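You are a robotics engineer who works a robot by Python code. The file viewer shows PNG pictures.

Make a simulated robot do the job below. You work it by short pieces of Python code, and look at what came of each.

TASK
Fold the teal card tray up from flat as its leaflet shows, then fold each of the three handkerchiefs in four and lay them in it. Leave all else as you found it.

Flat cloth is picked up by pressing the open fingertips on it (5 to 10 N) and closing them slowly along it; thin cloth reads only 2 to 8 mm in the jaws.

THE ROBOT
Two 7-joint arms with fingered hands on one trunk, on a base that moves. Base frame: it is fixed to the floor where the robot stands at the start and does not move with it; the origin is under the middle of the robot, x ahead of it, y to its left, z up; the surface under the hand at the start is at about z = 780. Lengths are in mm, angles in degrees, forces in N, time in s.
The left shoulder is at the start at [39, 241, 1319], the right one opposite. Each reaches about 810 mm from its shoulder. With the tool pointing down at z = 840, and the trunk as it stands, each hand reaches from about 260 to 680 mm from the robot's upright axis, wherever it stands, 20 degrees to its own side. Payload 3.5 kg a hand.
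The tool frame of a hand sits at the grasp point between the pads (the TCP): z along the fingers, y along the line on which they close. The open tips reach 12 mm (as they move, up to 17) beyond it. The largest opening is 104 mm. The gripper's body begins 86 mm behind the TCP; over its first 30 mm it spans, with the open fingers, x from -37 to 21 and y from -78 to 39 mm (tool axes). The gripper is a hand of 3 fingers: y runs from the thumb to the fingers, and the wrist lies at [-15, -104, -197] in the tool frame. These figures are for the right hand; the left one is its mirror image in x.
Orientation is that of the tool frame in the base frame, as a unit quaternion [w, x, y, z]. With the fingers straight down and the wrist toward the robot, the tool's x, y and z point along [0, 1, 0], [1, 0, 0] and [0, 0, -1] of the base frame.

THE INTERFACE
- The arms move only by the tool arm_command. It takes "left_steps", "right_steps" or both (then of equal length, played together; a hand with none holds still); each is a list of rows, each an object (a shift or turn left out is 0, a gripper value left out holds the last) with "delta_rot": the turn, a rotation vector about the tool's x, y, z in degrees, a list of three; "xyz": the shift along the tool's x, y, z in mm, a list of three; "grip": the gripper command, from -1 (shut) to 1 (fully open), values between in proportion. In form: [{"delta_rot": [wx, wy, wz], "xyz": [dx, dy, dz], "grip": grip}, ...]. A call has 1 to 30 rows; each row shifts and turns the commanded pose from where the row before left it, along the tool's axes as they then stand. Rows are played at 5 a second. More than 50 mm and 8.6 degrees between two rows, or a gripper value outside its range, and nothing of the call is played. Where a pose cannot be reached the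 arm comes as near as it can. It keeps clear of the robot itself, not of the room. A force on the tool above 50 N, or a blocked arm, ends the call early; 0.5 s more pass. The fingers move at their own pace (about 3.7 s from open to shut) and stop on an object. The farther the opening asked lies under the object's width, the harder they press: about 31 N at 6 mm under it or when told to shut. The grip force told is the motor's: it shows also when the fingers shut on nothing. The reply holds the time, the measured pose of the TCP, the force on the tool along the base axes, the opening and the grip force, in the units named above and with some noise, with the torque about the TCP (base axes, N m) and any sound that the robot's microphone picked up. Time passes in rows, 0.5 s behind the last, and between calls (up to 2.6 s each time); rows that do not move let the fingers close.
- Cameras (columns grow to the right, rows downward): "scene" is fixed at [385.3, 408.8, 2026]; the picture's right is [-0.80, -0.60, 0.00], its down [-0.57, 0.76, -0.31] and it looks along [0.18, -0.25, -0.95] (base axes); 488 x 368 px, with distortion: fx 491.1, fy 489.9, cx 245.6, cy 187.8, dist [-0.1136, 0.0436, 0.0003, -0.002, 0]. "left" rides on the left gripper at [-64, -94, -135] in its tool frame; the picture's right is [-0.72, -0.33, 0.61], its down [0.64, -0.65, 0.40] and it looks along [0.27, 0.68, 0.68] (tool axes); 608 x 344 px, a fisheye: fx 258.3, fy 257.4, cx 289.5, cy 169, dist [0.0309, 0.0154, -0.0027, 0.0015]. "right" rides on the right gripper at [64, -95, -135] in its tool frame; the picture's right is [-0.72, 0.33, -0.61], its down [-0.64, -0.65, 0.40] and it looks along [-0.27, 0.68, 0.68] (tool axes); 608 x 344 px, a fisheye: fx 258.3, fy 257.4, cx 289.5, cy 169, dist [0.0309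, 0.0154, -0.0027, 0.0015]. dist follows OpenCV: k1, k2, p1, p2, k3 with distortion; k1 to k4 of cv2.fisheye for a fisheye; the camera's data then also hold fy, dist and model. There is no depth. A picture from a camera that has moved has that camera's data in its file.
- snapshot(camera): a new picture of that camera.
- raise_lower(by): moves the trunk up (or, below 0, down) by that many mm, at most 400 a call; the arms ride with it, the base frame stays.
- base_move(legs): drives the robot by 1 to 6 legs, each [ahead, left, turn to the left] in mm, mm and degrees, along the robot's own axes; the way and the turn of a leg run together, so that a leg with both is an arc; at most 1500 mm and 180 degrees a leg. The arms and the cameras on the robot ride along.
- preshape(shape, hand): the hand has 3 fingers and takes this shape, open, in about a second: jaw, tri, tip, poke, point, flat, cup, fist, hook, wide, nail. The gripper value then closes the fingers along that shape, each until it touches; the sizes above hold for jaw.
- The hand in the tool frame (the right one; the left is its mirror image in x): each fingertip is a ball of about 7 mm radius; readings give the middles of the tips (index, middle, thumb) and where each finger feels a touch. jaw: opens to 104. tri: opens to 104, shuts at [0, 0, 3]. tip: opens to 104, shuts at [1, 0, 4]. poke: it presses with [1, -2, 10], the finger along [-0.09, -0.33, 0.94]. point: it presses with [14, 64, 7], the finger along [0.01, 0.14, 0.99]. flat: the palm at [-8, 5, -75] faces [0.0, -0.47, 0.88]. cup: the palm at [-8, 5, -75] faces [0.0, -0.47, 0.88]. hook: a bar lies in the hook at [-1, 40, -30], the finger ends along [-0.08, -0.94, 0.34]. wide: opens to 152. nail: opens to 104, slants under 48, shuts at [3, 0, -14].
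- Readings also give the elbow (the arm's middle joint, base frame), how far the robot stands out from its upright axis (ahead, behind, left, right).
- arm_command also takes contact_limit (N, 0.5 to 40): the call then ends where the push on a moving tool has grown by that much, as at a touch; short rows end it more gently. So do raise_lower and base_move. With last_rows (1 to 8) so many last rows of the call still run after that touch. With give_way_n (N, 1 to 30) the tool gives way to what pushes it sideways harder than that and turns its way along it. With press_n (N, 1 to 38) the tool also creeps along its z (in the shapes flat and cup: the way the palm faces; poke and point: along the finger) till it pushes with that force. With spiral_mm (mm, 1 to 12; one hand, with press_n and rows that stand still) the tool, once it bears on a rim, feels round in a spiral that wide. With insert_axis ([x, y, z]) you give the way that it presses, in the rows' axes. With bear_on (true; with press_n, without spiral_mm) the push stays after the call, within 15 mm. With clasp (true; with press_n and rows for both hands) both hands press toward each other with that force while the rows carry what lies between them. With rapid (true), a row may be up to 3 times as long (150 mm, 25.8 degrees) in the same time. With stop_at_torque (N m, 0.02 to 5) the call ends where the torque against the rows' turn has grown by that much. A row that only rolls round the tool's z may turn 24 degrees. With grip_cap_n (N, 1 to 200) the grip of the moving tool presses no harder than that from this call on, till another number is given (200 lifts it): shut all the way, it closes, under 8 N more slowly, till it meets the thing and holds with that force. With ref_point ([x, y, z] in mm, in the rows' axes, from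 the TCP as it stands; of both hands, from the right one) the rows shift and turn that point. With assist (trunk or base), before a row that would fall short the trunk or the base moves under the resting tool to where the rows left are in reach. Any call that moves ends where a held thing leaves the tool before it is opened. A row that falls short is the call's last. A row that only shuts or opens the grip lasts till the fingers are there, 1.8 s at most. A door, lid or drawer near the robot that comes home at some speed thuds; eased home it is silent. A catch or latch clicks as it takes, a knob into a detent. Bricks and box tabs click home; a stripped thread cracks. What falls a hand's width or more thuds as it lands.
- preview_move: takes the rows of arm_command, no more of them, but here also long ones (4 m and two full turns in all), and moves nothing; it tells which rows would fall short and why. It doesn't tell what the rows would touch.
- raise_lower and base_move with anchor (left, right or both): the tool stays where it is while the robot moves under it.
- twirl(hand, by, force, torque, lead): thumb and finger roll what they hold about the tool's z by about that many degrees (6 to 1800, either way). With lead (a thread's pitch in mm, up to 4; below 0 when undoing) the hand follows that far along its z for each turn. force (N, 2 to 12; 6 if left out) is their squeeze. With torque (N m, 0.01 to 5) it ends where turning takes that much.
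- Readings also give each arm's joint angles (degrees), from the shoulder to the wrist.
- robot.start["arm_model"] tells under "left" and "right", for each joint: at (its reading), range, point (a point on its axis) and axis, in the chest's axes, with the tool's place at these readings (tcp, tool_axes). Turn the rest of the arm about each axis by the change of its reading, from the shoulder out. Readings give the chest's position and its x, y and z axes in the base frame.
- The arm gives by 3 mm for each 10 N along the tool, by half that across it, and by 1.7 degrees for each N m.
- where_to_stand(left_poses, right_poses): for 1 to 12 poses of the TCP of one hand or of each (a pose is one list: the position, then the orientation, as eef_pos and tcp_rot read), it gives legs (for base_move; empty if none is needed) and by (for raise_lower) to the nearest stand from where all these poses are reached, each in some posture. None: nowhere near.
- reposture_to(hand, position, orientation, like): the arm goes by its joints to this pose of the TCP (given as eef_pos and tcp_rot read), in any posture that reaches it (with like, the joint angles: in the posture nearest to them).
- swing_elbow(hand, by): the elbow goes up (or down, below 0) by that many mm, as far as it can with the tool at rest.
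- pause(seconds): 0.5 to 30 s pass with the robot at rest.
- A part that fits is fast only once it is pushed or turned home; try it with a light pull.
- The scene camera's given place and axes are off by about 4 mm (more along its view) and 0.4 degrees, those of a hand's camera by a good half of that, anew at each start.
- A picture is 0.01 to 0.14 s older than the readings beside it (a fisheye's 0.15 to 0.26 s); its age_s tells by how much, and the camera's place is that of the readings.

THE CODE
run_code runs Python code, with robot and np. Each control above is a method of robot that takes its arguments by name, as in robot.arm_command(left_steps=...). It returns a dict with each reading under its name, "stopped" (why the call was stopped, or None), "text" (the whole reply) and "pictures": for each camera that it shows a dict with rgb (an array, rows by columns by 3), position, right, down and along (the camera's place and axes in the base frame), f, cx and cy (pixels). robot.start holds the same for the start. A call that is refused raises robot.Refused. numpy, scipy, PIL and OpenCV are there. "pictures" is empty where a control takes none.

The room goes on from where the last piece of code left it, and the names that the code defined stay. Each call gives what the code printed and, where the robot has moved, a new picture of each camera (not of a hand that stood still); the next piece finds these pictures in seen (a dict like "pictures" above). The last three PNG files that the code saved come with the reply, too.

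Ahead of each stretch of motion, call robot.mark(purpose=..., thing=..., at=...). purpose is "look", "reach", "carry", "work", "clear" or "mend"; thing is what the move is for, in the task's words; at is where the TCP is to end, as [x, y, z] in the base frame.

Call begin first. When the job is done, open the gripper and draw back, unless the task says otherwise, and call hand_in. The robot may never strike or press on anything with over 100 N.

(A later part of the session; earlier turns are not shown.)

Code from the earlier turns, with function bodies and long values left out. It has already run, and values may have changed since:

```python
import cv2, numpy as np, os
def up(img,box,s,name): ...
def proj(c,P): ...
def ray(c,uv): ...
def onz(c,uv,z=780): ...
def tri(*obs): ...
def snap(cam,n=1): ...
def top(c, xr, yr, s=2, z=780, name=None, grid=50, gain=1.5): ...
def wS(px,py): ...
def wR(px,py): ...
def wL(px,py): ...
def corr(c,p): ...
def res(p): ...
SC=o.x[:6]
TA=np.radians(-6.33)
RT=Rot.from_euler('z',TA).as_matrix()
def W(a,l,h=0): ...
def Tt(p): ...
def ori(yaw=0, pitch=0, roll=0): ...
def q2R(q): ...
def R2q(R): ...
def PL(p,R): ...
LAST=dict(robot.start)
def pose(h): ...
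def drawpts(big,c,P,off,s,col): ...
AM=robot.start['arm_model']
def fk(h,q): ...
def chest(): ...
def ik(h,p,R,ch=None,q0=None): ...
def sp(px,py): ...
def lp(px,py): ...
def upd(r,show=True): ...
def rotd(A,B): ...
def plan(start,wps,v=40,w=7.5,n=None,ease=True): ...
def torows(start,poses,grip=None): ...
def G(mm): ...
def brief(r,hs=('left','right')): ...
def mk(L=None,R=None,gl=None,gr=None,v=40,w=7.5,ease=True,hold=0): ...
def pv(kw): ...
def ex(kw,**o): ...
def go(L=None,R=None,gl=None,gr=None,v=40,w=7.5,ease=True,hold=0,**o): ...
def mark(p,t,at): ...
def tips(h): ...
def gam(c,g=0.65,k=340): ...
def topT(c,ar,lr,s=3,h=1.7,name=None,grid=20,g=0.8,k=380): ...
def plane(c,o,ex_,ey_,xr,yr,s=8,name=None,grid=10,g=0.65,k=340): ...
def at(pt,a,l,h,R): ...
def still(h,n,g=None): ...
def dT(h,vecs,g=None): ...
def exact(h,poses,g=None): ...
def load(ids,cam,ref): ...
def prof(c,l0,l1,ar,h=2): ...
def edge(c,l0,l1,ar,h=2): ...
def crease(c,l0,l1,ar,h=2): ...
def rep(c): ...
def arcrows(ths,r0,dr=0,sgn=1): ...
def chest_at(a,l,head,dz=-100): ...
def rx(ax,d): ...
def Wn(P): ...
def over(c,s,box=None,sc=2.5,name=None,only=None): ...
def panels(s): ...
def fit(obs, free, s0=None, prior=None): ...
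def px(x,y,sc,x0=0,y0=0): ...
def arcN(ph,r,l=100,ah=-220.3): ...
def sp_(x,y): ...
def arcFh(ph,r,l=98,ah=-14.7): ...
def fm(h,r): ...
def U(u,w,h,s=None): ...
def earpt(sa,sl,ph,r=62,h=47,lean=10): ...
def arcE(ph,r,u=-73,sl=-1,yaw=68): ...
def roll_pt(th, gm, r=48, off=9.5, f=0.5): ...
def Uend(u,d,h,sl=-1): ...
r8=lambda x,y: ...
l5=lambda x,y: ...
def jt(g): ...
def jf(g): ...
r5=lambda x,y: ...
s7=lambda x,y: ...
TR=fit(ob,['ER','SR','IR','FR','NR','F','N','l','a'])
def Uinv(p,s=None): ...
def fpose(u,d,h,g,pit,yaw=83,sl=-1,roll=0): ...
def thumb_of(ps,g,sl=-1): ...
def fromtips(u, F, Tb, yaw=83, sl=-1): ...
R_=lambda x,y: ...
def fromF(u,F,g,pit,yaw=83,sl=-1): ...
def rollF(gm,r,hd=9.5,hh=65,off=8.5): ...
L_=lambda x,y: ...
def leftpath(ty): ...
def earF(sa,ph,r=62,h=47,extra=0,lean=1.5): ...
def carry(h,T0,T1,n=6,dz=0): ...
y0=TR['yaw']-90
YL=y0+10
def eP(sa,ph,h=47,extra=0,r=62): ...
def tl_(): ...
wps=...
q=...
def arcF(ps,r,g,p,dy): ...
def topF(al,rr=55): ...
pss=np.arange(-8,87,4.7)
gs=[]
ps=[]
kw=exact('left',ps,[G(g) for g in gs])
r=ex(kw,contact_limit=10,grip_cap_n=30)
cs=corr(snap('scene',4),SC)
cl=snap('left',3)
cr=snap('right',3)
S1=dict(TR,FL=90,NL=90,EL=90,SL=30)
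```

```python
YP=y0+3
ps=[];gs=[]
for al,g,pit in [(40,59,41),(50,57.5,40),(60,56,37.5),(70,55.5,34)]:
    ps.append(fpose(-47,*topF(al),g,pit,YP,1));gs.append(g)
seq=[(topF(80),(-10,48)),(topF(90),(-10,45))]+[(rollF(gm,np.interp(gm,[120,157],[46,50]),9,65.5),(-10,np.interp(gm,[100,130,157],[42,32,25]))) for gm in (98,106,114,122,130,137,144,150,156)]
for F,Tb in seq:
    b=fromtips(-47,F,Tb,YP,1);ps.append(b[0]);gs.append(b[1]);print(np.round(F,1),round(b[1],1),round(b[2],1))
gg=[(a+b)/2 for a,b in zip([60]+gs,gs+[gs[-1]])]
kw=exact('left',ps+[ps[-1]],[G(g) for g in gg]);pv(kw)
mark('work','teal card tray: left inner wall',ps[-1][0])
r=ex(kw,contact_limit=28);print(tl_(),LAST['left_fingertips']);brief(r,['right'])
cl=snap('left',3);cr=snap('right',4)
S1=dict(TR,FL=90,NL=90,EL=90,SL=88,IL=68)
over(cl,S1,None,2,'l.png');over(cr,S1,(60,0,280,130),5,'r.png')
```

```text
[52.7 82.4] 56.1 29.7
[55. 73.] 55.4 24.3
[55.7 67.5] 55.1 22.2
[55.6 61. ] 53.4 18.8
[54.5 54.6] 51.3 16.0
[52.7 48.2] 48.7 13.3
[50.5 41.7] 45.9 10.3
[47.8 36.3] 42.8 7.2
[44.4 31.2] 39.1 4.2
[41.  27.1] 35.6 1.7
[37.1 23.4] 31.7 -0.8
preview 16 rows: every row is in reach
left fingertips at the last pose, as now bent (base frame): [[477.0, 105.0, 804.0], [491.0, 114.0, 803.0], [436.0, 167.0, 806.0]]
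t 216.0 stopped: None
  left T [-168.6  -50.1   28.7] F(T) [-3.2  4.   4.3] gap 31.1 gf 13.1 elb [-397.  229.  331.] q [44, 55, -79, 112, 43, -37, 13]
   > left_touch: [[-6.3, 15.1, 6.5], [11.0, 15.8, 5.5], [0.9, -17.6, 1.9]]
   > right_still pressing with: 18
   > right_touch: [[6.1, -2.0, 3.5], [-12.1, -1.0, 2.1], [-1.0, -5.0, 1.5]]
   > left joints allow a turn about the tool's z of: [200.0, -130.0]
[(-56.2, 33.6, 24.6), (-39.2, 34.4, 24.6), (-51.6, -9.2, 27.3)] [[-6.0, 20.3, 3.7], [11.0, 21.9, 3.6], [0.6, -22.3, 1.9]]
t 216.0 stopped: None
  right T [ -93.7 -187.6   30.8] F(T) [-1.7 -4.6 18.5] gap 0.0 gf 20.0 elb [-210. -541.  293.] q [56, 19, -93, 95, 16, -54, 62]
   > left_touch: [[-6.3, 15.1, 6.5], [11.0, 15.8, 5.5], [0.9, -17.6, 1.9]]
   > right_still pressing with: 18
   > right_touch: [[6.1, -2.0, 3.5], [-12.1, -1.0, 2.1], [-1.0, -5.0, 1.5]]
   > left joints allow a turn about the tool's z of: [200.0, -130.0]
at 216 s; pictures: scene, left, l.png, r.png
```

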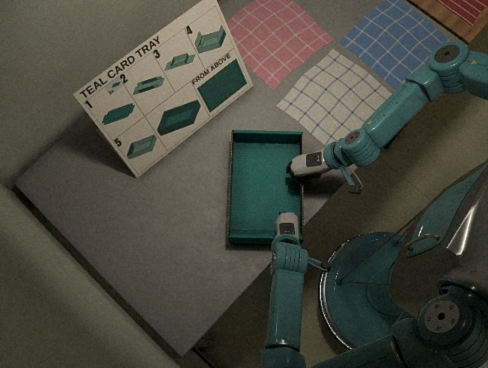

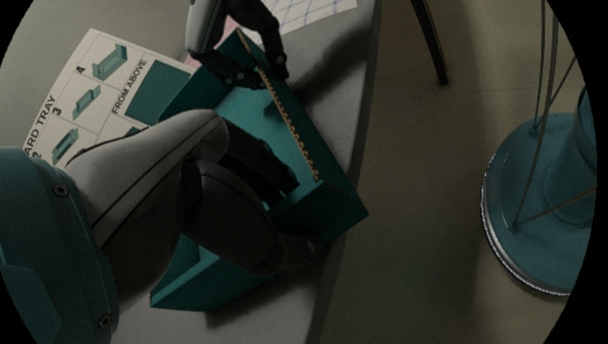

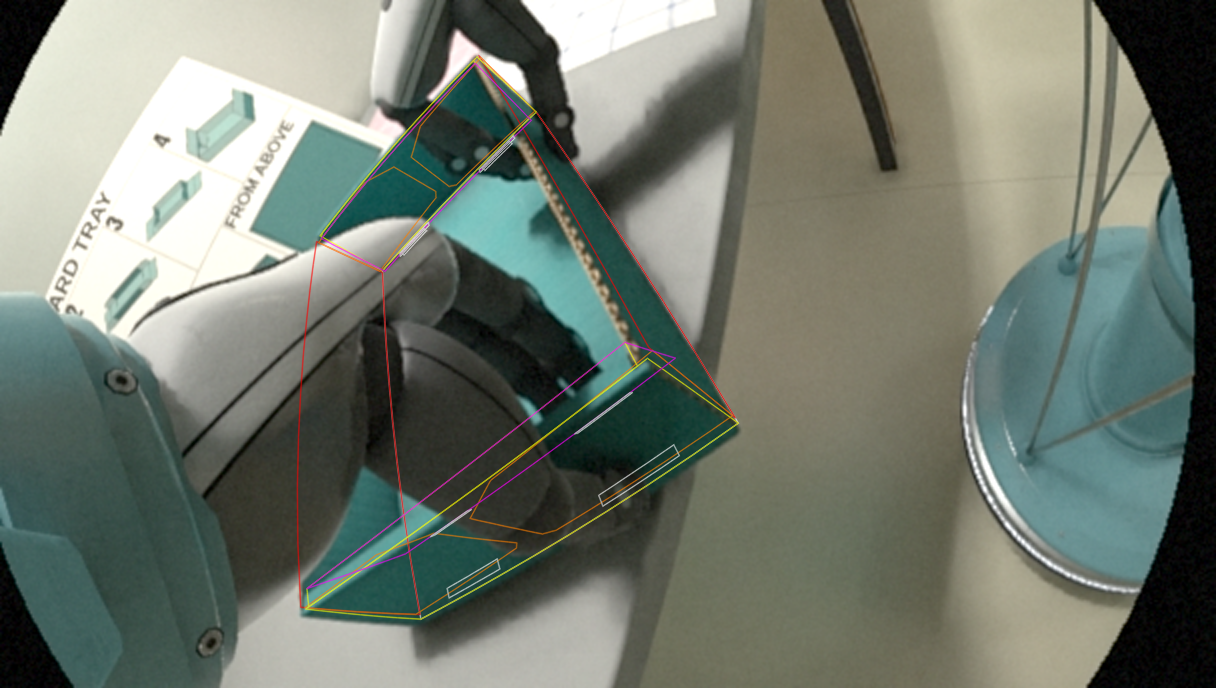

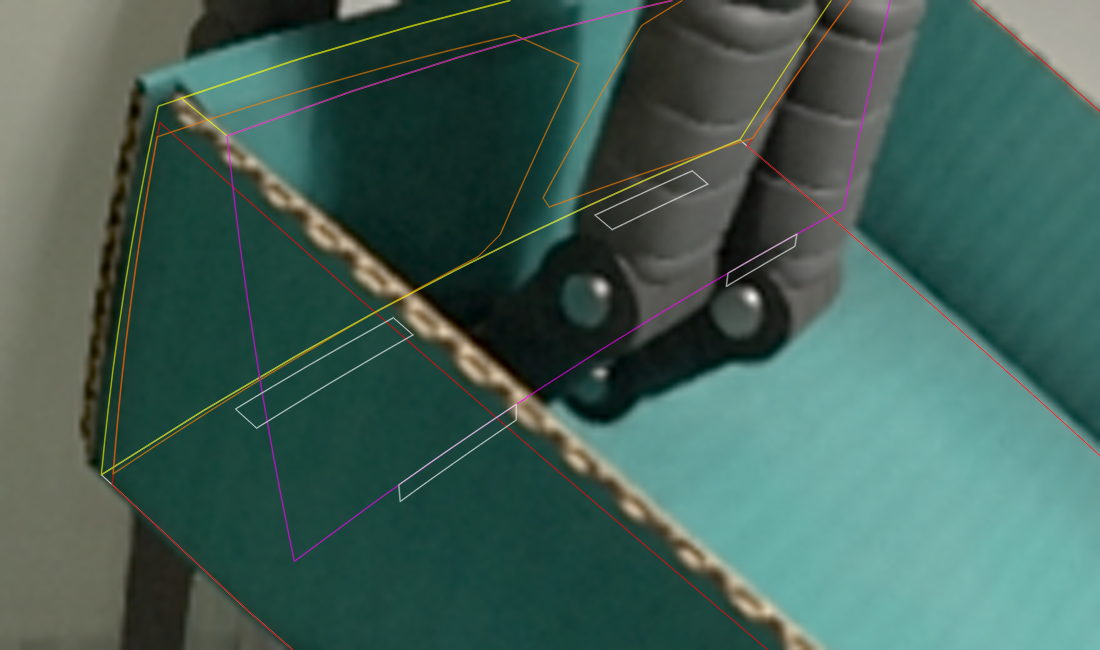

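```python
rows=[dict(delta_rot=[-2.6,0,0],xyz=[0,-1.1,0],grip=-1) for i in range(7)]+[dict(xyz=[0,0,0]) for i in range(4)]
mark('work','teal card tray: left inner wall',W(*Uend(-50,5,26,1)))
r=ex({'left_steps':rows},ref_point=[0,-8,2],grip_cap_n=30);print(tl_(),LAST['left_fingertips']);brief(r,['right'])
cl=snap('left',3);cr=snap('right',6)
S1=dict(TR,FL=90,NL=90,EL=90,SL=85,IL=95)
over(cl,S1,None,2,'l.png');over(cr,S1,(60,0,280,130),5,'r.png')
```

```text
t 219.1 stopped: None
  left T [-176.8  -41.5   27.4] F(T) [-7.7  6.   2. ] gap 15.9 gf 30.2 elb [-449.  244.  331.] q [30, 62, -73, 110, 33, -10, 15]
   > left_mean force: [-4.18, 6.31, 1.89]
   > left_touch: [[-3.0, 5.9, 0.0], [10.8, 6.1, 0.0], [0.1, -5.4, 0.3]]
   > right_mean force: [-2.01, -4.47, 18.36]
   > right_still pressing with: 18
   > right_touch: [[6.0, -1.9, 3.2], [-10.3, -1.1, 1.8], [-0.3, -5.2, 2.4]]
   > left joints allow a turn about the tool's z of: [0.0, -100.0]
[(-55.0, 10.9, 27.8), (-41.2, 11.5, 29.4), (-51.8, -7.2, 25.1)] [[-3.9, 9.1, 2.3], [9.9, 10.8, 1.1], [0.2, -8.8, -0.2]]
t 219.1 stopped: None
  right T [ -93.4 -187.6   30.9] F(T) [-0.5 -3.9 17.8] gap 0.0 gf 20.0 elb [-210. -541.  293.] q [56, 20, -93, 95, 16, -54, 62]
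   > left_mean force: [-4.18, 6.31, 1.89]
   > left_touch: [[-3.0, 5.9, 0.0], [10.8, 6.1, 0.0], [0.1, -5.4, 0.3]]
   > right_mean force: [-2.01, -4.47, 18.36]
   > right_still pressing with: 18
   > right_touch: [[6.0, -1.9, 3.2], [-10.3, -1.1, 1.8], [-0.3, -5.2, 2.4]]
   > left joints allow a turn about the tool's z of: [0.0, -100.0]
at 219 s; pictures: scene, left, l.png, r.png
```

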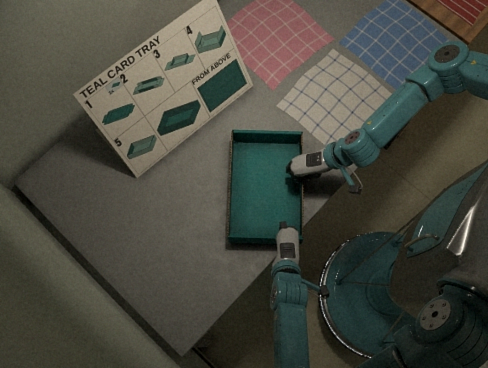

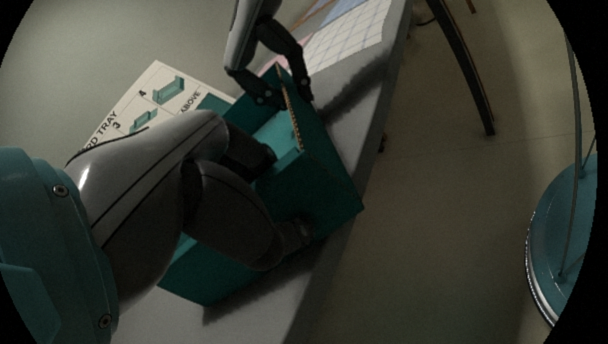

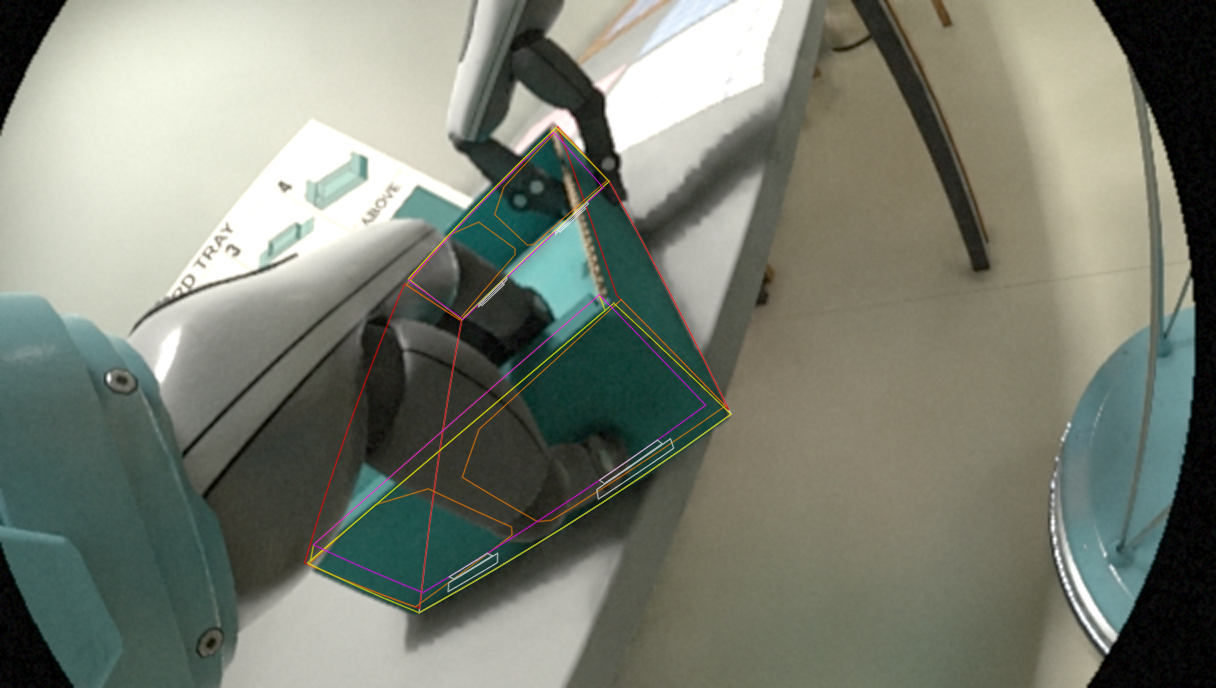

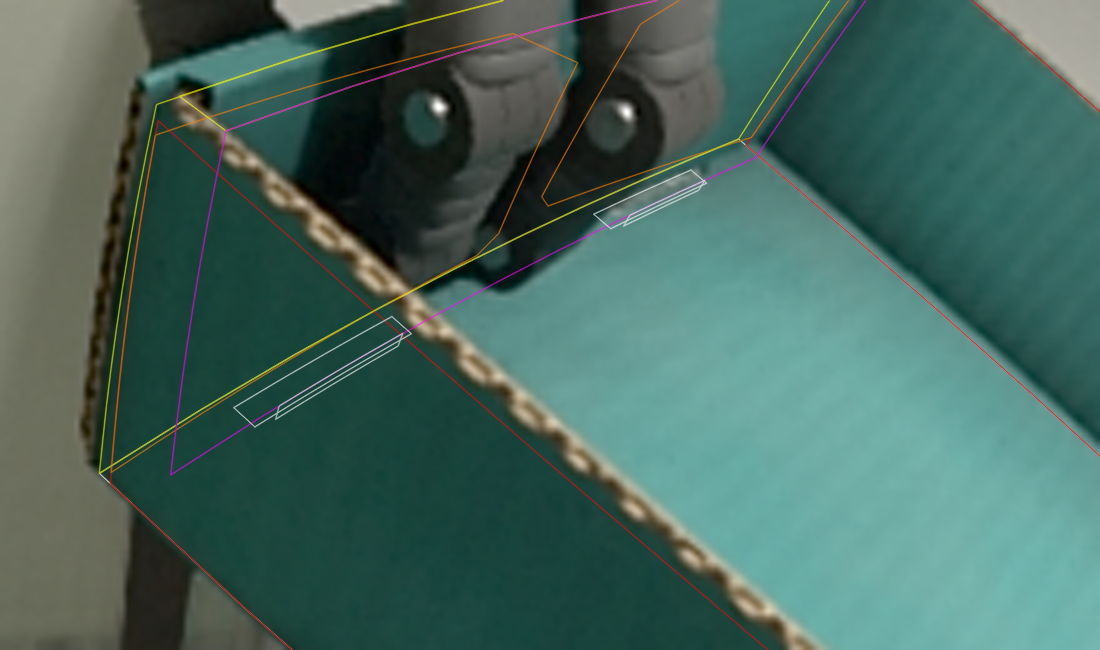

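```python
p,R=pose('left');ref=np.array([0,0.5,1.]);c0=Tt(p+R@ref);pit0=np.degrees(np.arcsin((RT.T@R)[2,1]));wd=np.array([-0.665,0.747])
ps=[at(ref,c0[0]+wd[0]*0.5*k/4,c0[1]+wd[1]*0.5*k/4,c0[2]-2*k/4,ori(YP,pit0-(pit0+1)*k/4)) for k in range(1,5)]
mark('work','teal card tray: left inner wall, tabs into slots',ps[-1][0])
r=ex(exact('left',ps),contact_limit=25)
r=ex(still('left',8),press_n=30);print(tl_(),LAST['left_fingertips']);brief(r,['right'])
cr=snap('right',6);over(cr,S1,(60,0,280,130),5,'r.png')
```

```text
t 220.4 stopped: None
  left T [-175.5  -43.3   27.5] F(T) [-4.1  4.4  3.2] gap 13.5 gf 30.1 elb [-407.  234.  333.] q [43, 57, -79, 113, 42, -35, 13]
   > left_touch: [[-1.3, 2.2, 0.9], [8.9, 4.8, 0.9], [1.1, -5.9, 1.5]]
   > right_still pressing with: 18
   > right_touch: [[6.5, -2.3, 2.6], [-11.1, -1.0, 1.6], [-1.0, -4.6, 2.6]]
   > left joints allow a turn about the tool's z of: [200.0, -130.0]
t 222.1 stopped: None
  left T [-173.6  -43.    24.3] F(T) [-8.3 11.1 31. ] gap 14.4 gf 30.0 elb [-406.  233.  332.] q [43, 57, -79, 112, 42, -34, 13]
   > left_mean force: [-7.13, 9.72, 24.52]
   > left_touch: [[-6.0, 2.7, 0.4], [11.4, 3.0, 0.1], [0.1, -6.6, 1.6]]
   > right_mean force: [1.02, -2.74, 17.56]
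   > right_still pressing with: 18
   > right_touch: [[5.7, -0.3, 3.3], [-10.0, -1.2, 1.3], [-1.6, -4.3, 1.6]]
   > left joints allow a turn about the tool's z of: [200.0, -140.0]
   > heard: click, click
[(-55.9, 11.1, 25.1), (-39.1, 11.9, 25.1), (-50.0, -7.0, 23.3)] [[-6.1, 6.2, -0.8], [10.7, 7.9, -0.8], [0.8, -11.5, 1.0]]
t 222.1 stopped: None
  right T [ -93.1 -187.8   30.8] F(T) [ 1.6 -2.4 17.8] gap 0.0 gf 20.2 elb [-210. -541.  293.] q [56, 19, -93, 94, 16, -54, 62]
   > left_mean force: [-7.13, 9.72, 24.52]
   > left_touch: [[-6.0, 2.7, 0.4], [11.4, 3.0, 0.1], [0.1, -6.6, 1.6]]
   > right_mean force: [1.02, -2.74, 17.56]
   > right_still pressing with: 18
   > right_touch: [[5.7, -0.3, 3.3], [-10.0, -1.2, 1.3], [-1.6, -4.3, 1.6]]
   > left joints allow a turn about the tool's z of: [200.0, -140.0]
   > heard: click, click
at 222 s; pictures: scene, left, r.png
```

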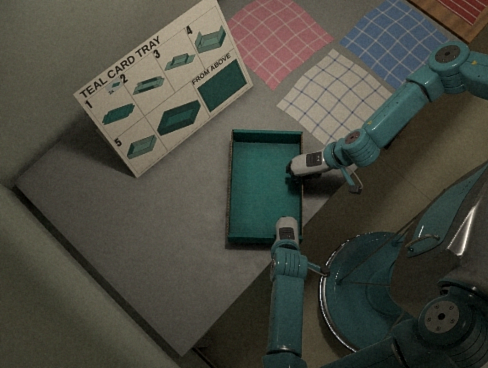

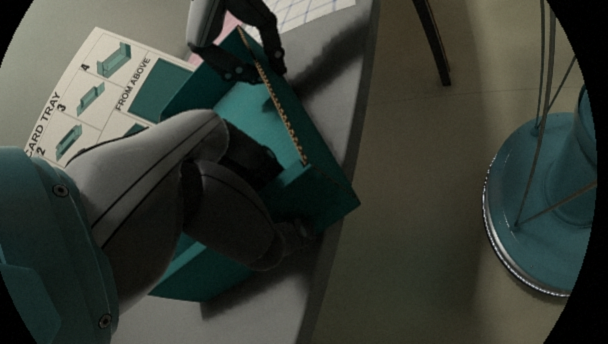

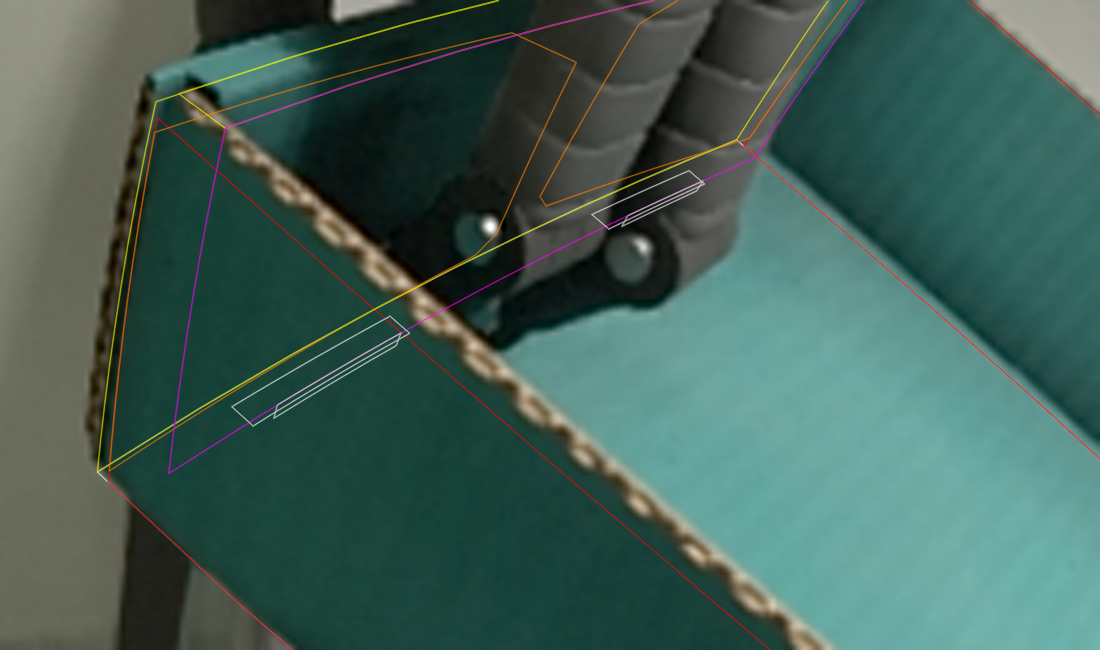

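```python
TR.update(FL=90,NL=90,EL=91,SL=88,IL=91,F=87,N=89)
p,R=pose('left');t=Tt(p)
Lend=(W(t[0]-5,t[1]+45,150),ori(-30,0))
mark('clear','teal card tray: left end',Lend[0])
r=ex({'left_steps':[dict(xyz=[0,0,-7],grip=G(42)),dict(xyz=[0,0,0],grip=G(42))]})
r=go(L=[(W(t[0],t[1],92),R),Lend],gl=G(42),v=32)
T0=dict(TR);T1=dict(TR,a=-45,l=-128,yaw=0)
Rw=carry('right',T0,T1,dz=4)
kw=mk(R=Rw,v=20,w=6);kw['right_steps'].insert(0,dict(xyz=[0,0,-3]));pv(kw)
mark('carry','teal card tray',Rw[-1][0])
r=ex(kw)
TR.update(T1)
cs=corr(snap('scene',4),SC);cl=snap('left',3)
over(cs,TR,(170,110,360,300),5,'s.png');over(cl,TR,None,2,'l.png')
```

```text
t 223.0 stopped: None
  left T [-173.8  -44.8   19.7] F(T) [0.  0.6 0.3] gap 22.9 gf 0.1 elb [-406.  231.  329.] q [42, 56, -79, 111, 42, -34, 13]
   > left_touch: [-, -, [0.6, -8.5, 1.1]]
   > right_still pressing with: 18
   > right_touch: [[6.0, -2.0, 3.3], [-10.6, -2.0, 1.3], [-0.9, -4.7, 2.6]]
   > left joints allow a turn about the tool's z of: [200.0, -130.0]
t 224.7 stopped: None
  left T [-179.     1.6  150.3] F(T) [-0.1 -0.3 -0.2] gap 41.8 gf 0.1 elb [-444.  272.  400.] q [47, 73, -68, 133, 44, -49, 32]
   > right_still pressing with: 18
   > right_touch: [[6.1, -1.5, 2.5], [-11.0, -1.6, 2.3], [-1.4, -3.8, 1.3]]
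   > left joints allow a turn about the tool's z of: [210.0, -70.0]
preview 9 rows: every row is in reach
right fingertips at the last pose, as now bent (base frame): [[486.0, 39.0, 804.0], [485.0, 22.0, 805.0], [474.0, 34.0, 805.0]]
t 227.0 stopped: None
  right T [-132.5 -151.3   31.3] F(T) [ 0.7 -1.2  7.4] gap 0.0 gf 20.0 elb [-261. -440.  243.] q [44, -1, -86, 86, -2, -92, 91]
   > right_touch: [[6.2, -7.7, 1.5], [-13.7, 4.2, 3.8], [-3.0, -5.5, 1.5]]
   > right joints allow a turn about the tool's z of: [30.0, -90.0]
at 227 s; pictures: scene, right, left, s.png, l.png
```

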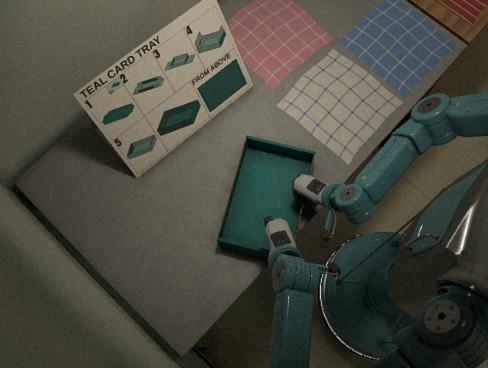

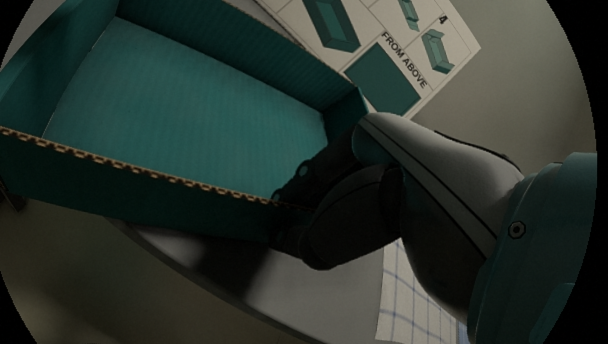

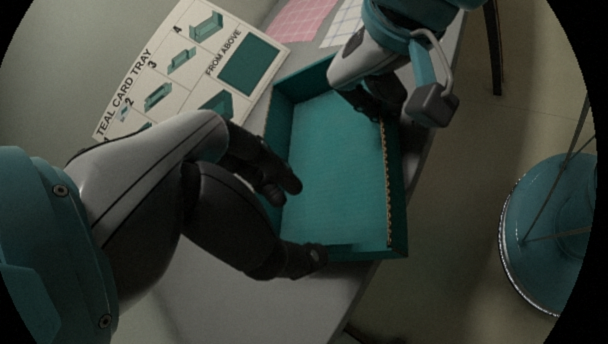

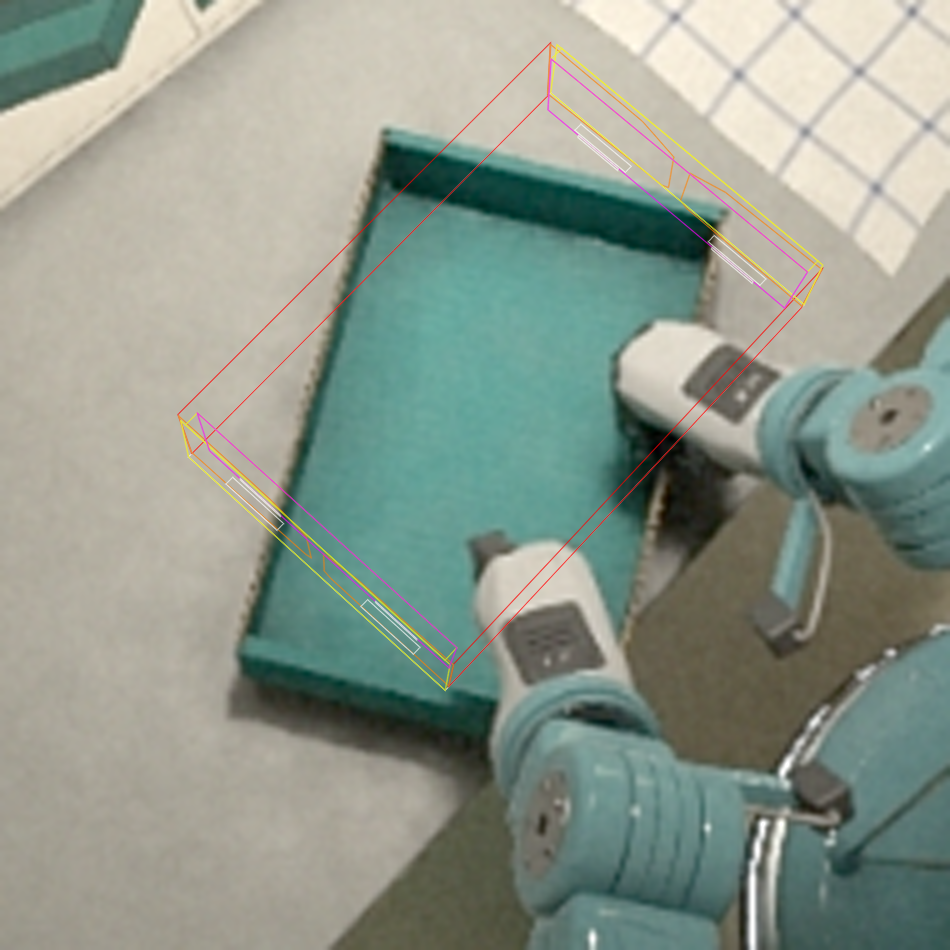

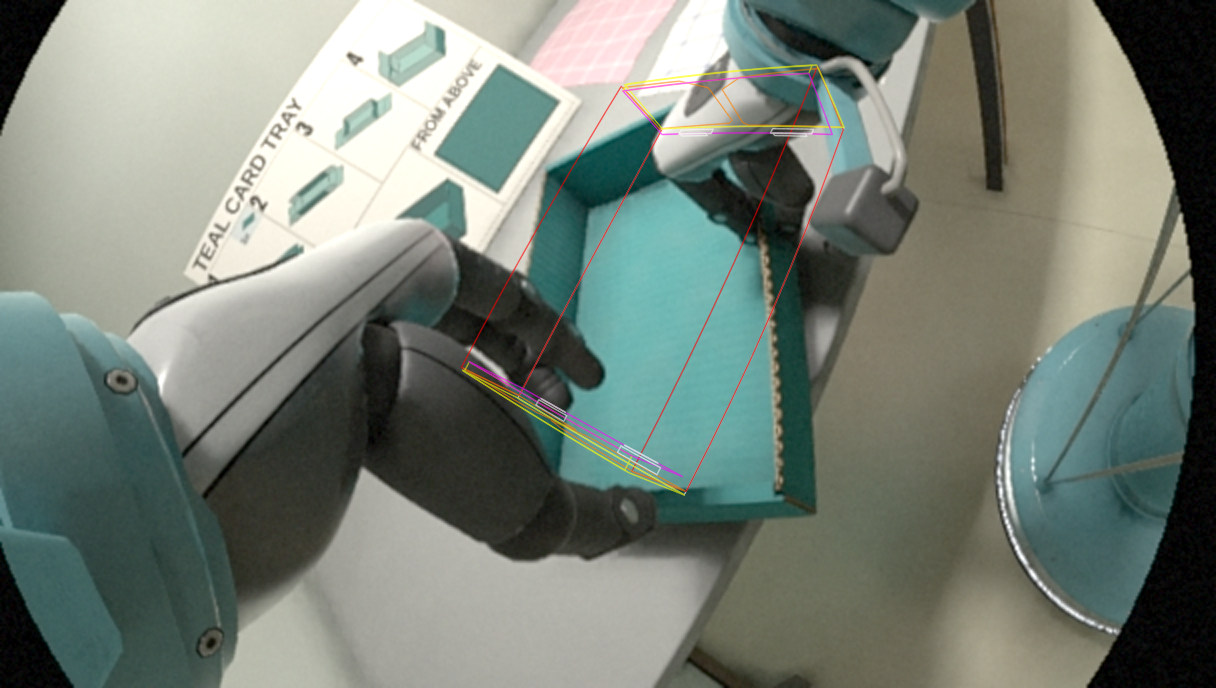

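```python
r=ex(dT('right',[[0,0,2],[0,0,2],[0,0,1],[0,0,0],[0,0,0],[0,0,0]]));print(LAST['right_fingertips'])
cs=corr(snap('scene',4),SC);cl=snap('left',3)
over(cs,TR,(170,110,360,300),5,'s.png');over(cl,TR,None,2,'l.png')
```

```text
t 228.6 stopped: None
  right T [-133.3 -151.9   32.3] F(T) [-1.1  0.2 -0.4] gap 0.0 gf 20.4 elb [-262. -440.  243.] q [44, -1, -85, 86, -2, -93, 91]
   > left_mean force: [0.07, -0.19, -0.13]
   > right_mean force: [-0.98, 0.4, -0.36]
   > right_touch: [[9.3, -2.1, 4.3], [-11.0, 0.2, 3.2], [1.3, -3.6, 2.3]]
   > right joints allow a turn about the tool's z of: [30.0, -90.0]
[[9.6, 1.8, 4.2], [-9.6, 5.1, 2.5], [1.2, -9.5, 1.8]]
at 229 s; pictures: scene, s.png, l.png
```

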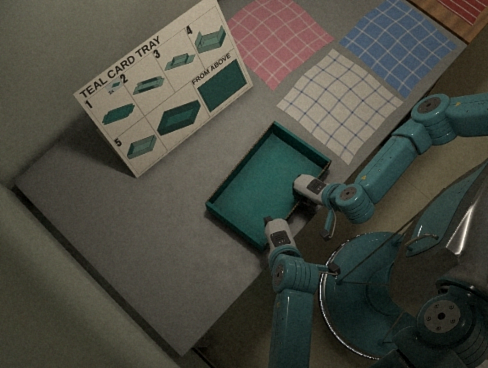

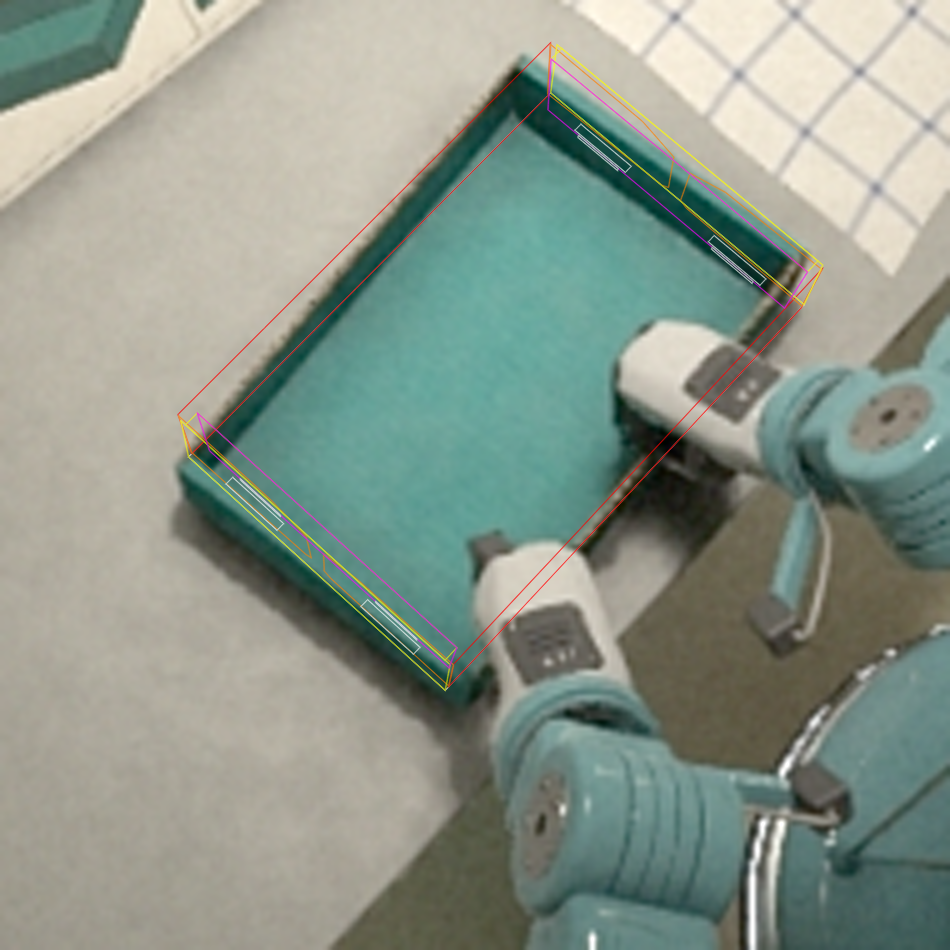

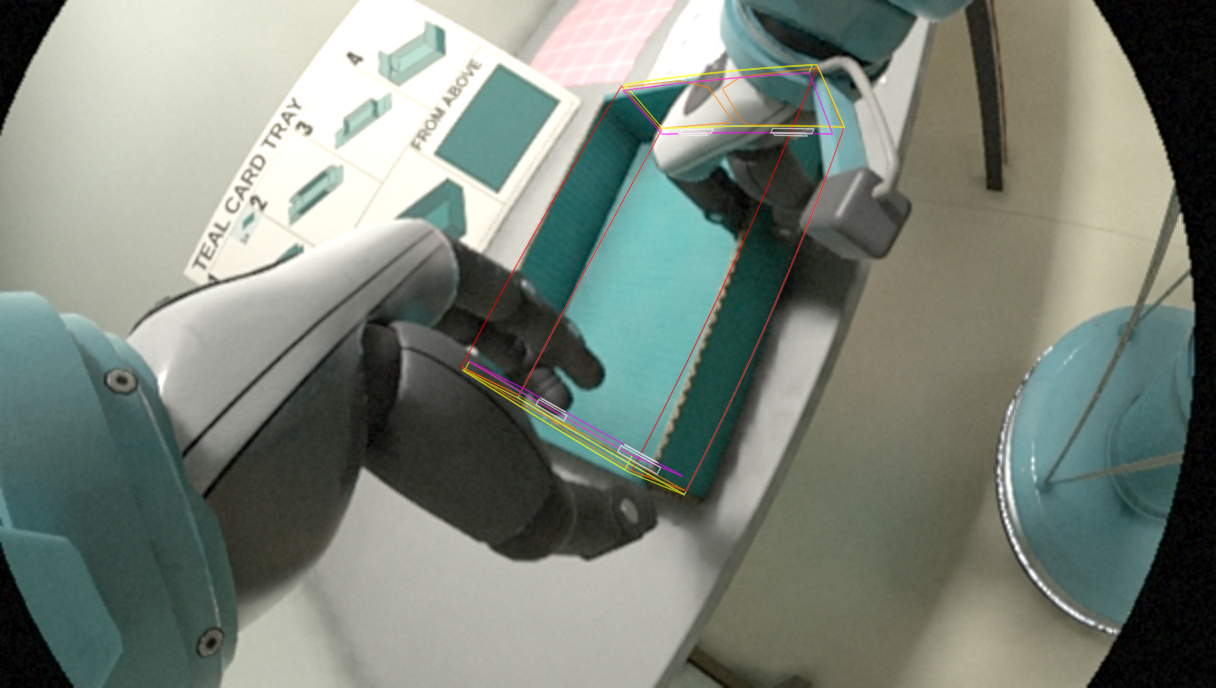

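```python
TR.update(a=-42.5,l=-114,yaw=3.5)
cs=corr(snap('scene',12),SC)
topT(cs,(-220,460),(-950,-240),1.7,1.5,'t.png',50,0.8,330)
over(cs,TR,(170,110,360,300),4,'s.png')
```

```text
at 229 s; pictures: t.png, s.png
```

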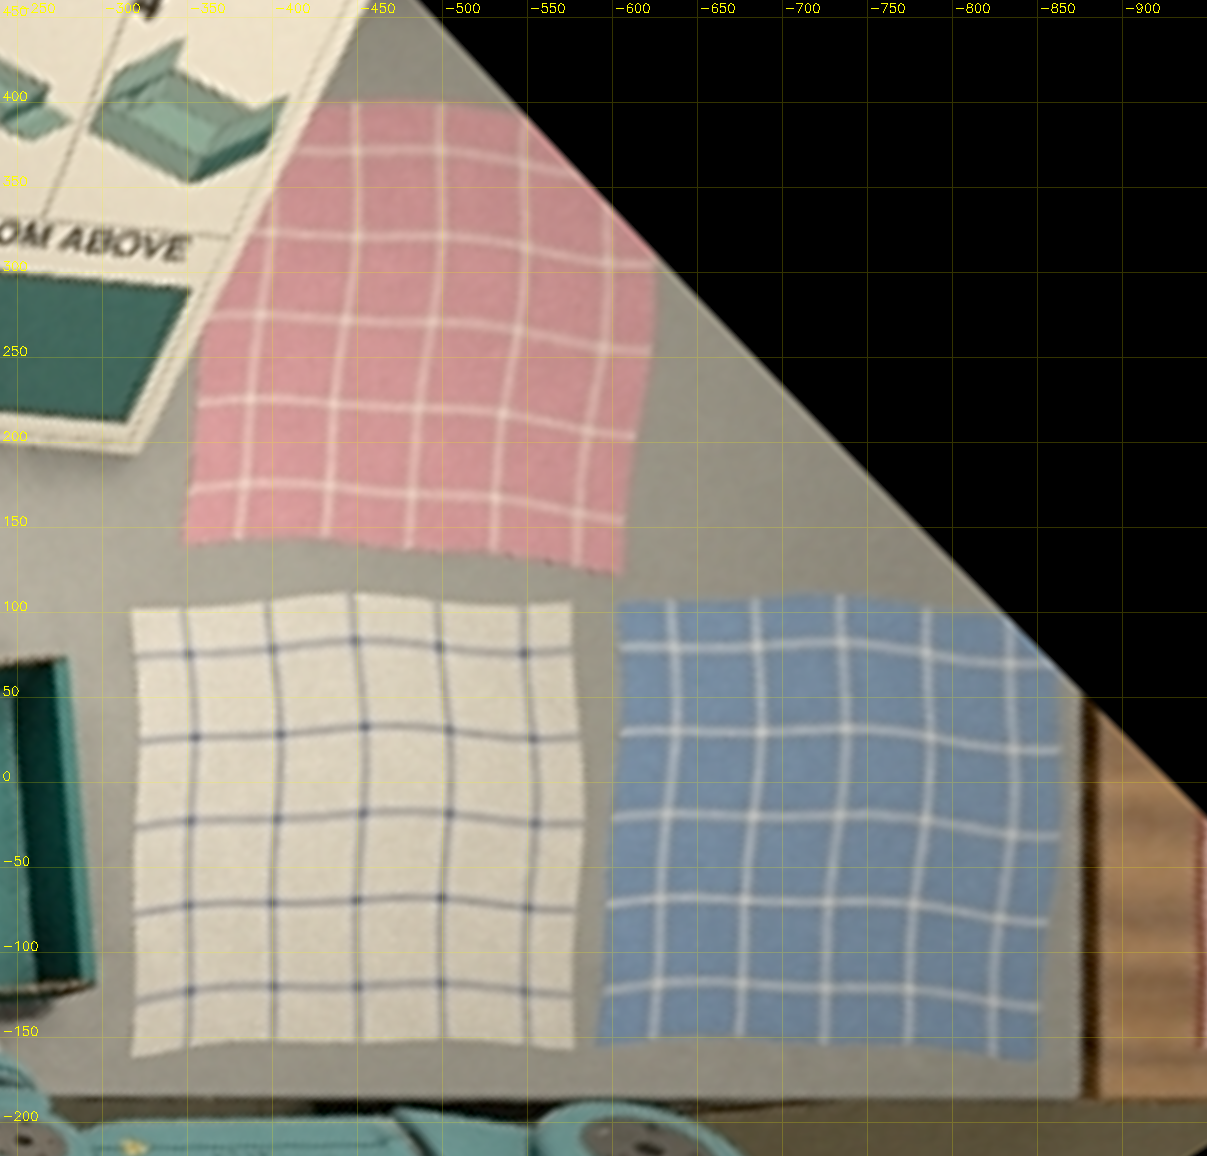

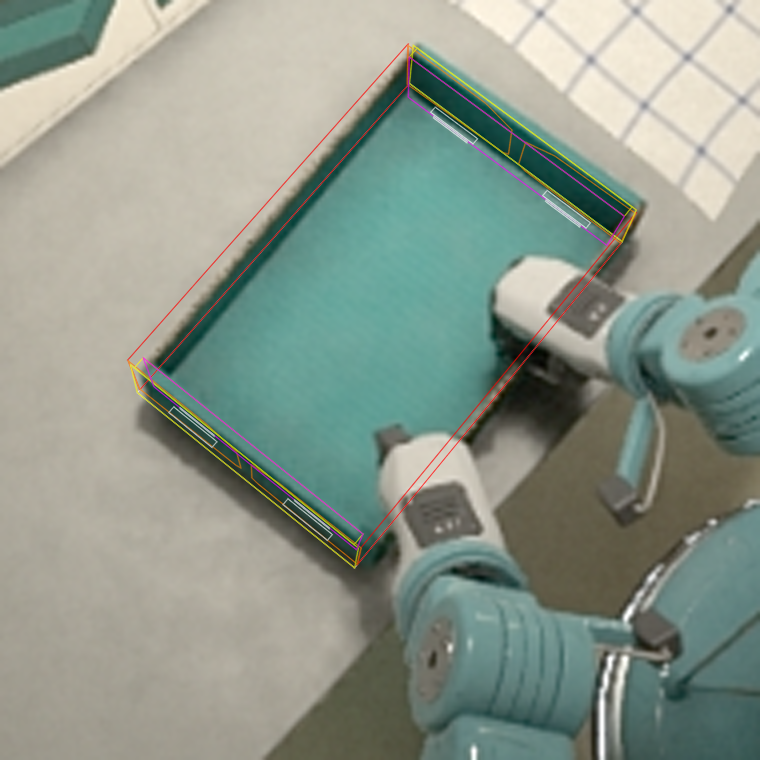

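```python
TR.update(a=-48,l=-117.5,yaw=4.5)
qR=LAST['right_joint angles'];qL=LAST['left_joint angles']
def lim(h,q):
    rg=np.array(AM[h]['range']);return np.min(np.minimum(q-rg[:,0],rg[:,1]-q)).round()
for dz in(-60,-20):
  ch=chest_at(0,0,0,dz);print('dz',dz)
  for r_ in (390,480,570):
    for hh in(10,150):
        e,q,el=ik('right',W(r_,-113,hh),ori(0,1),ch=ch,q0=qR);print(' par',r_,hh,round(e,1),q.round(),lim('right',q))
  for r_ in (420,480,540):
    for yw in(70,85):
      s=''
      for ll,hh in((0,10),(70,140),(-70,140),(70,15),(-70,15),(0,210)):
        e,q,el=ik('right',W(r_-48,ll,hh),ori(yw,1),ch=ch,q0=[77,22,-130,94,33,-12,40]);e2,q2,el2=ik('left',W(r_+48,ll,hh),ori(-yw,1),ch=ch,q0=[77,22,-130,94,33,-12,40])
        s+=f' | R {e:.0f}/{lim("right",q):.0f} L {e2:.0f}/{lim("left",q2):.0f}'
      print(' opp',r_,yw,s)
```

```text
dz -60
 par 390 10 0.0 [ 40.  35. -85. 112.   0. -77.  86.] 32.0
 par 390 150 0.0 [ 50.  37. -75. 133.  16. -98.  80.] 11.0
 par 480 10 0.0 [ 48.  30. -82.  96.  10. -67.  79.] 48.0
 par 480 150 0.0 [ 54.  33. -68. 115.  22. -88.  69.] 27.0
 par 570 10 0.0 [ 54.  21. -78.  73.  18. -56.  68.] 44.0
 par 570 150 0.0 [ 57.  25. -61.  93.  24. -78.  57.] 37.0
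 opp 420 70  | R 0/25 L 0/30 | R 0/29 L 0/35 | R 0/15 L 0/34 | R 0/27 L 0/37 | R 0/21 L 0/29 | R 0/21 L 0/40
 opp 420 85  | R 0/9 L 0/40 | R 0/19 L 0/42 | R 0/24 L 0/35 | R 0/10 L 0/2 | R 0/5 L 0/29 | R 0/27 L 0/50
 opp 480 70  | R 0/15 L 0/35 | R 0/22 L 0/52 | R 0/14 L 0/32 | R 0/16 L 0/46 | R 0/11 L 0/22 | R 0/30 L 0/46
 opp 480 85  | R 0/34 L 0/29 | R 0/38 L 0/2 | R 0/42 L 0/28 | R 0/32 L 0/2 | R 0/2 L 0/10 | R 0/42 L 0/43
 opp 540 70  | R 0/40 L 7/9 | R 0/35 L 0/44 | R 0/43 L 0/20 | R 0/28 L 0/24 | R 0/40 L 22/8 | R 0/45 L 0/37
 opp 540 85  | R 0/37 L 26/9 | R 0/33 L 0/37 | R 0/48 L 6/8 | R 0/24 L 15/9 | R 0/2 L 39/9 | R 0/47 L 0/31
dz -20
 par 390 10 0.0 [ 40.  33. -89. 103.  -1. -70.  90.] 41.0
 par 390 150 0.0 [ 47.  38. -79. 127.  12. -90.  81.] 17.0
 par 480 10 0.0 [ 46.  27. -84.  85.   8. -60.  81.] 50.0
 par 480 150 0.0 [ 52.  33. -73. 109.  19. -80.  72.] 35.0
 par 570 10 0.0 [ 52.  16. -81.  60.  18. -47.  68.] 39.0
 par 570 150 0.0 [ 57.  25. -69.  86.  25. -70.  61.] 45.0
 opp 420 70  | R 0/25 L 0/38 | R 0/27 L 0/37 | R 0/16 L 0/33 | R 0/25 L 0/3 | R 0/22 L 0/26 | R 0/22 L 0/38
 opp 420 85  | R 0/20 L 0/2 | R 0/10 L 0/44 | R 0/24 L 0/32 | R 0/18 L 0/2 | R 0/34 L 0/22 | R 0/29 L 0/48
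 opp 480 70  | R 0/12 L 0/2 | R 0/15 L 0/47 | R 0/5 L 0/28 | R 0/8 L 0/2 | R 0/10 L 5/8 | R 0/23 L 0/44
 opp 480 85  | R 0/2 L 8/9 | R 0/36 L 0/2 | R 0/39 L 0/23 | R 0/28 L 0/2 | R 0/2 L 22/9 | R 0/46 L 0/40
 opp 540 70  | R 0/34 L 30/7 | R 0/32 L 0/39 | R 0/45 L 3/8 | R 0/22 L 19/9 | R 0/2 L 44/9 | R 0/44 L 0/34
 opp 540 85  | R 0/2 L 47/9 | R 0/30 L 0/22 | R 0/41 L 21/9 | R 0/11 L 36/9 | R 0/2 L 60/8 | R 0/45 L 0/25
at 229 s; pictures: none, as the robot has not moved
```

```python
def baseT():
    x,y,hd=LAST['robot x, y, heading'];t=Tt([x,y,0]);return t[0],t[1],hd-np.degrees(TA)
def rel(ah,lf,h,yaw=0,pit=1):
    a,l,hd=baseT();c,s=np.cos(np.radians(hd)),np.sin(np.radians(hd));return (W(a+c*ah-s*lf,l+s*ah+c*lf,h),ori(yaw+hd,pit))
def base_to(a,l,head=0,**o):
    a0,l0,h0=baseT();th=head-h0;m=np.radians(h0+th/2);da,dl=a-a0,l-l0
    v=[float(np.cos(m)*da+np.sin(m)*dl),float(-np.sin(m)*da+np.cos(m)*dl),float(th)]
    r=upd(robot.base_move(legs=[v],**o),False);brief(r);print('base',np.round(baseT(),1),r['stands out']);return r
print(baseT())
G0=44
p,R=pose('right');t=Tt(p)
mark('clear','teal card tray',W(t[0],t[1],95))
r=ex(still('right',1,G(G0)))
pl,Rl=pose('left');tl=Tt(pl)
Rw=[(W(t[0],t[1],92),R),rel(455,-113,100)];Lw=[(W(tl[0]+15,tl[1]-10,140),ori(-22,0)),rel(455,113,100)]
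kw=mk(L=Lw,R=Rw,gl=G(G0),gr=G(G0),v=32);pv(kw)
mark('reach','white handkerchief',W(-25,-564,100))
r=ex(kw)
r=base_to(-480,-451,0)
cs=corr(snap('scene',4),SC);cl=snap('left',3);cr=snap('right',3)
topT(cl,(-200,140),(-620,-280),2,1.5,'l.png',50,0.8,330);topT(cr,(-200,140),(-620,-280),2,1.5,'r.png',50,0.8,330)
```

```text
(np.float64(-527.9082160073006), np.float64(-255.86429112322267), np.float64(6.33))
t 230.2 stopped: None
  right T [-133.4 -151.7   32.4] F(T) [-0.6  0.1 -0.5] gap 43.3 gf 0.0 elb [-262. -440.  243.] q [44, -1, -85, 86, -2, -93, 91]
   > left_mean force: [0.08, -0.19, -0.13]
   > right_mean force: [-0.64, 0.26, -0.43]
   > right joints allow a turn about the tool's z of: [30.0, -90.0]
preview 9 rows: every row is in reach
left fingertips at the last pose, as now bent (base frame): [[561.0, 80.0, 878.0], [561.0, 97.0, 878.0], [504.0, 86.0, 878.0]]
right fingertips at the last pose, as now bent (base frame): [[563.0, -133.0, 877.0], [563.0, -150.0, 877.0], [504.0, -139.0, 877.0]]
t 232.6 stopped: None
  left T [-88.4 -93.5 100.8] F(T) [-0.1  0.5  0.2] gap 43.7 gf 0.1 elb [-340.  150.  279.] q [44, 34, -68, 115, 13, -84, 70]
  right T [ -63.  -317.8  100.5] F(T) [-0.8  1.3 -1.3] gap 43.3 gf 0.0 elb [-237. -617.  295.] q [50, 34, -75, 114, 16, -83, 75]
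   > left joints allow a turn about the tool's z of: [230.0, -100.0]
   > right joints allow a turn about the tool's z of: [100.0, -230.0]
t 234.5 stopped: None
  left T [ -24.8 -336.2  100.5] F(T) [ 0.  -0.2  0.3] gap 43.7 gf 0.1 elb [-250.  -67.  279.] q [44, 34, -68, 115, 14, -84, 70]
  right T [ -24.2 -561.5  100. ] F(T) [-0.8  0.9 -0.7] gap 43.3 gf 0.0 elb [-230. -839.  295.] q [50, 34, -75, 114, 16, -83, 75]
base [-4.760e+02 -4.555e+02  1.000e-01] [520.0, 240.0, 460.0, 450.0]
at 234 s; pictures: scene, right, left, l.png, r.png
```

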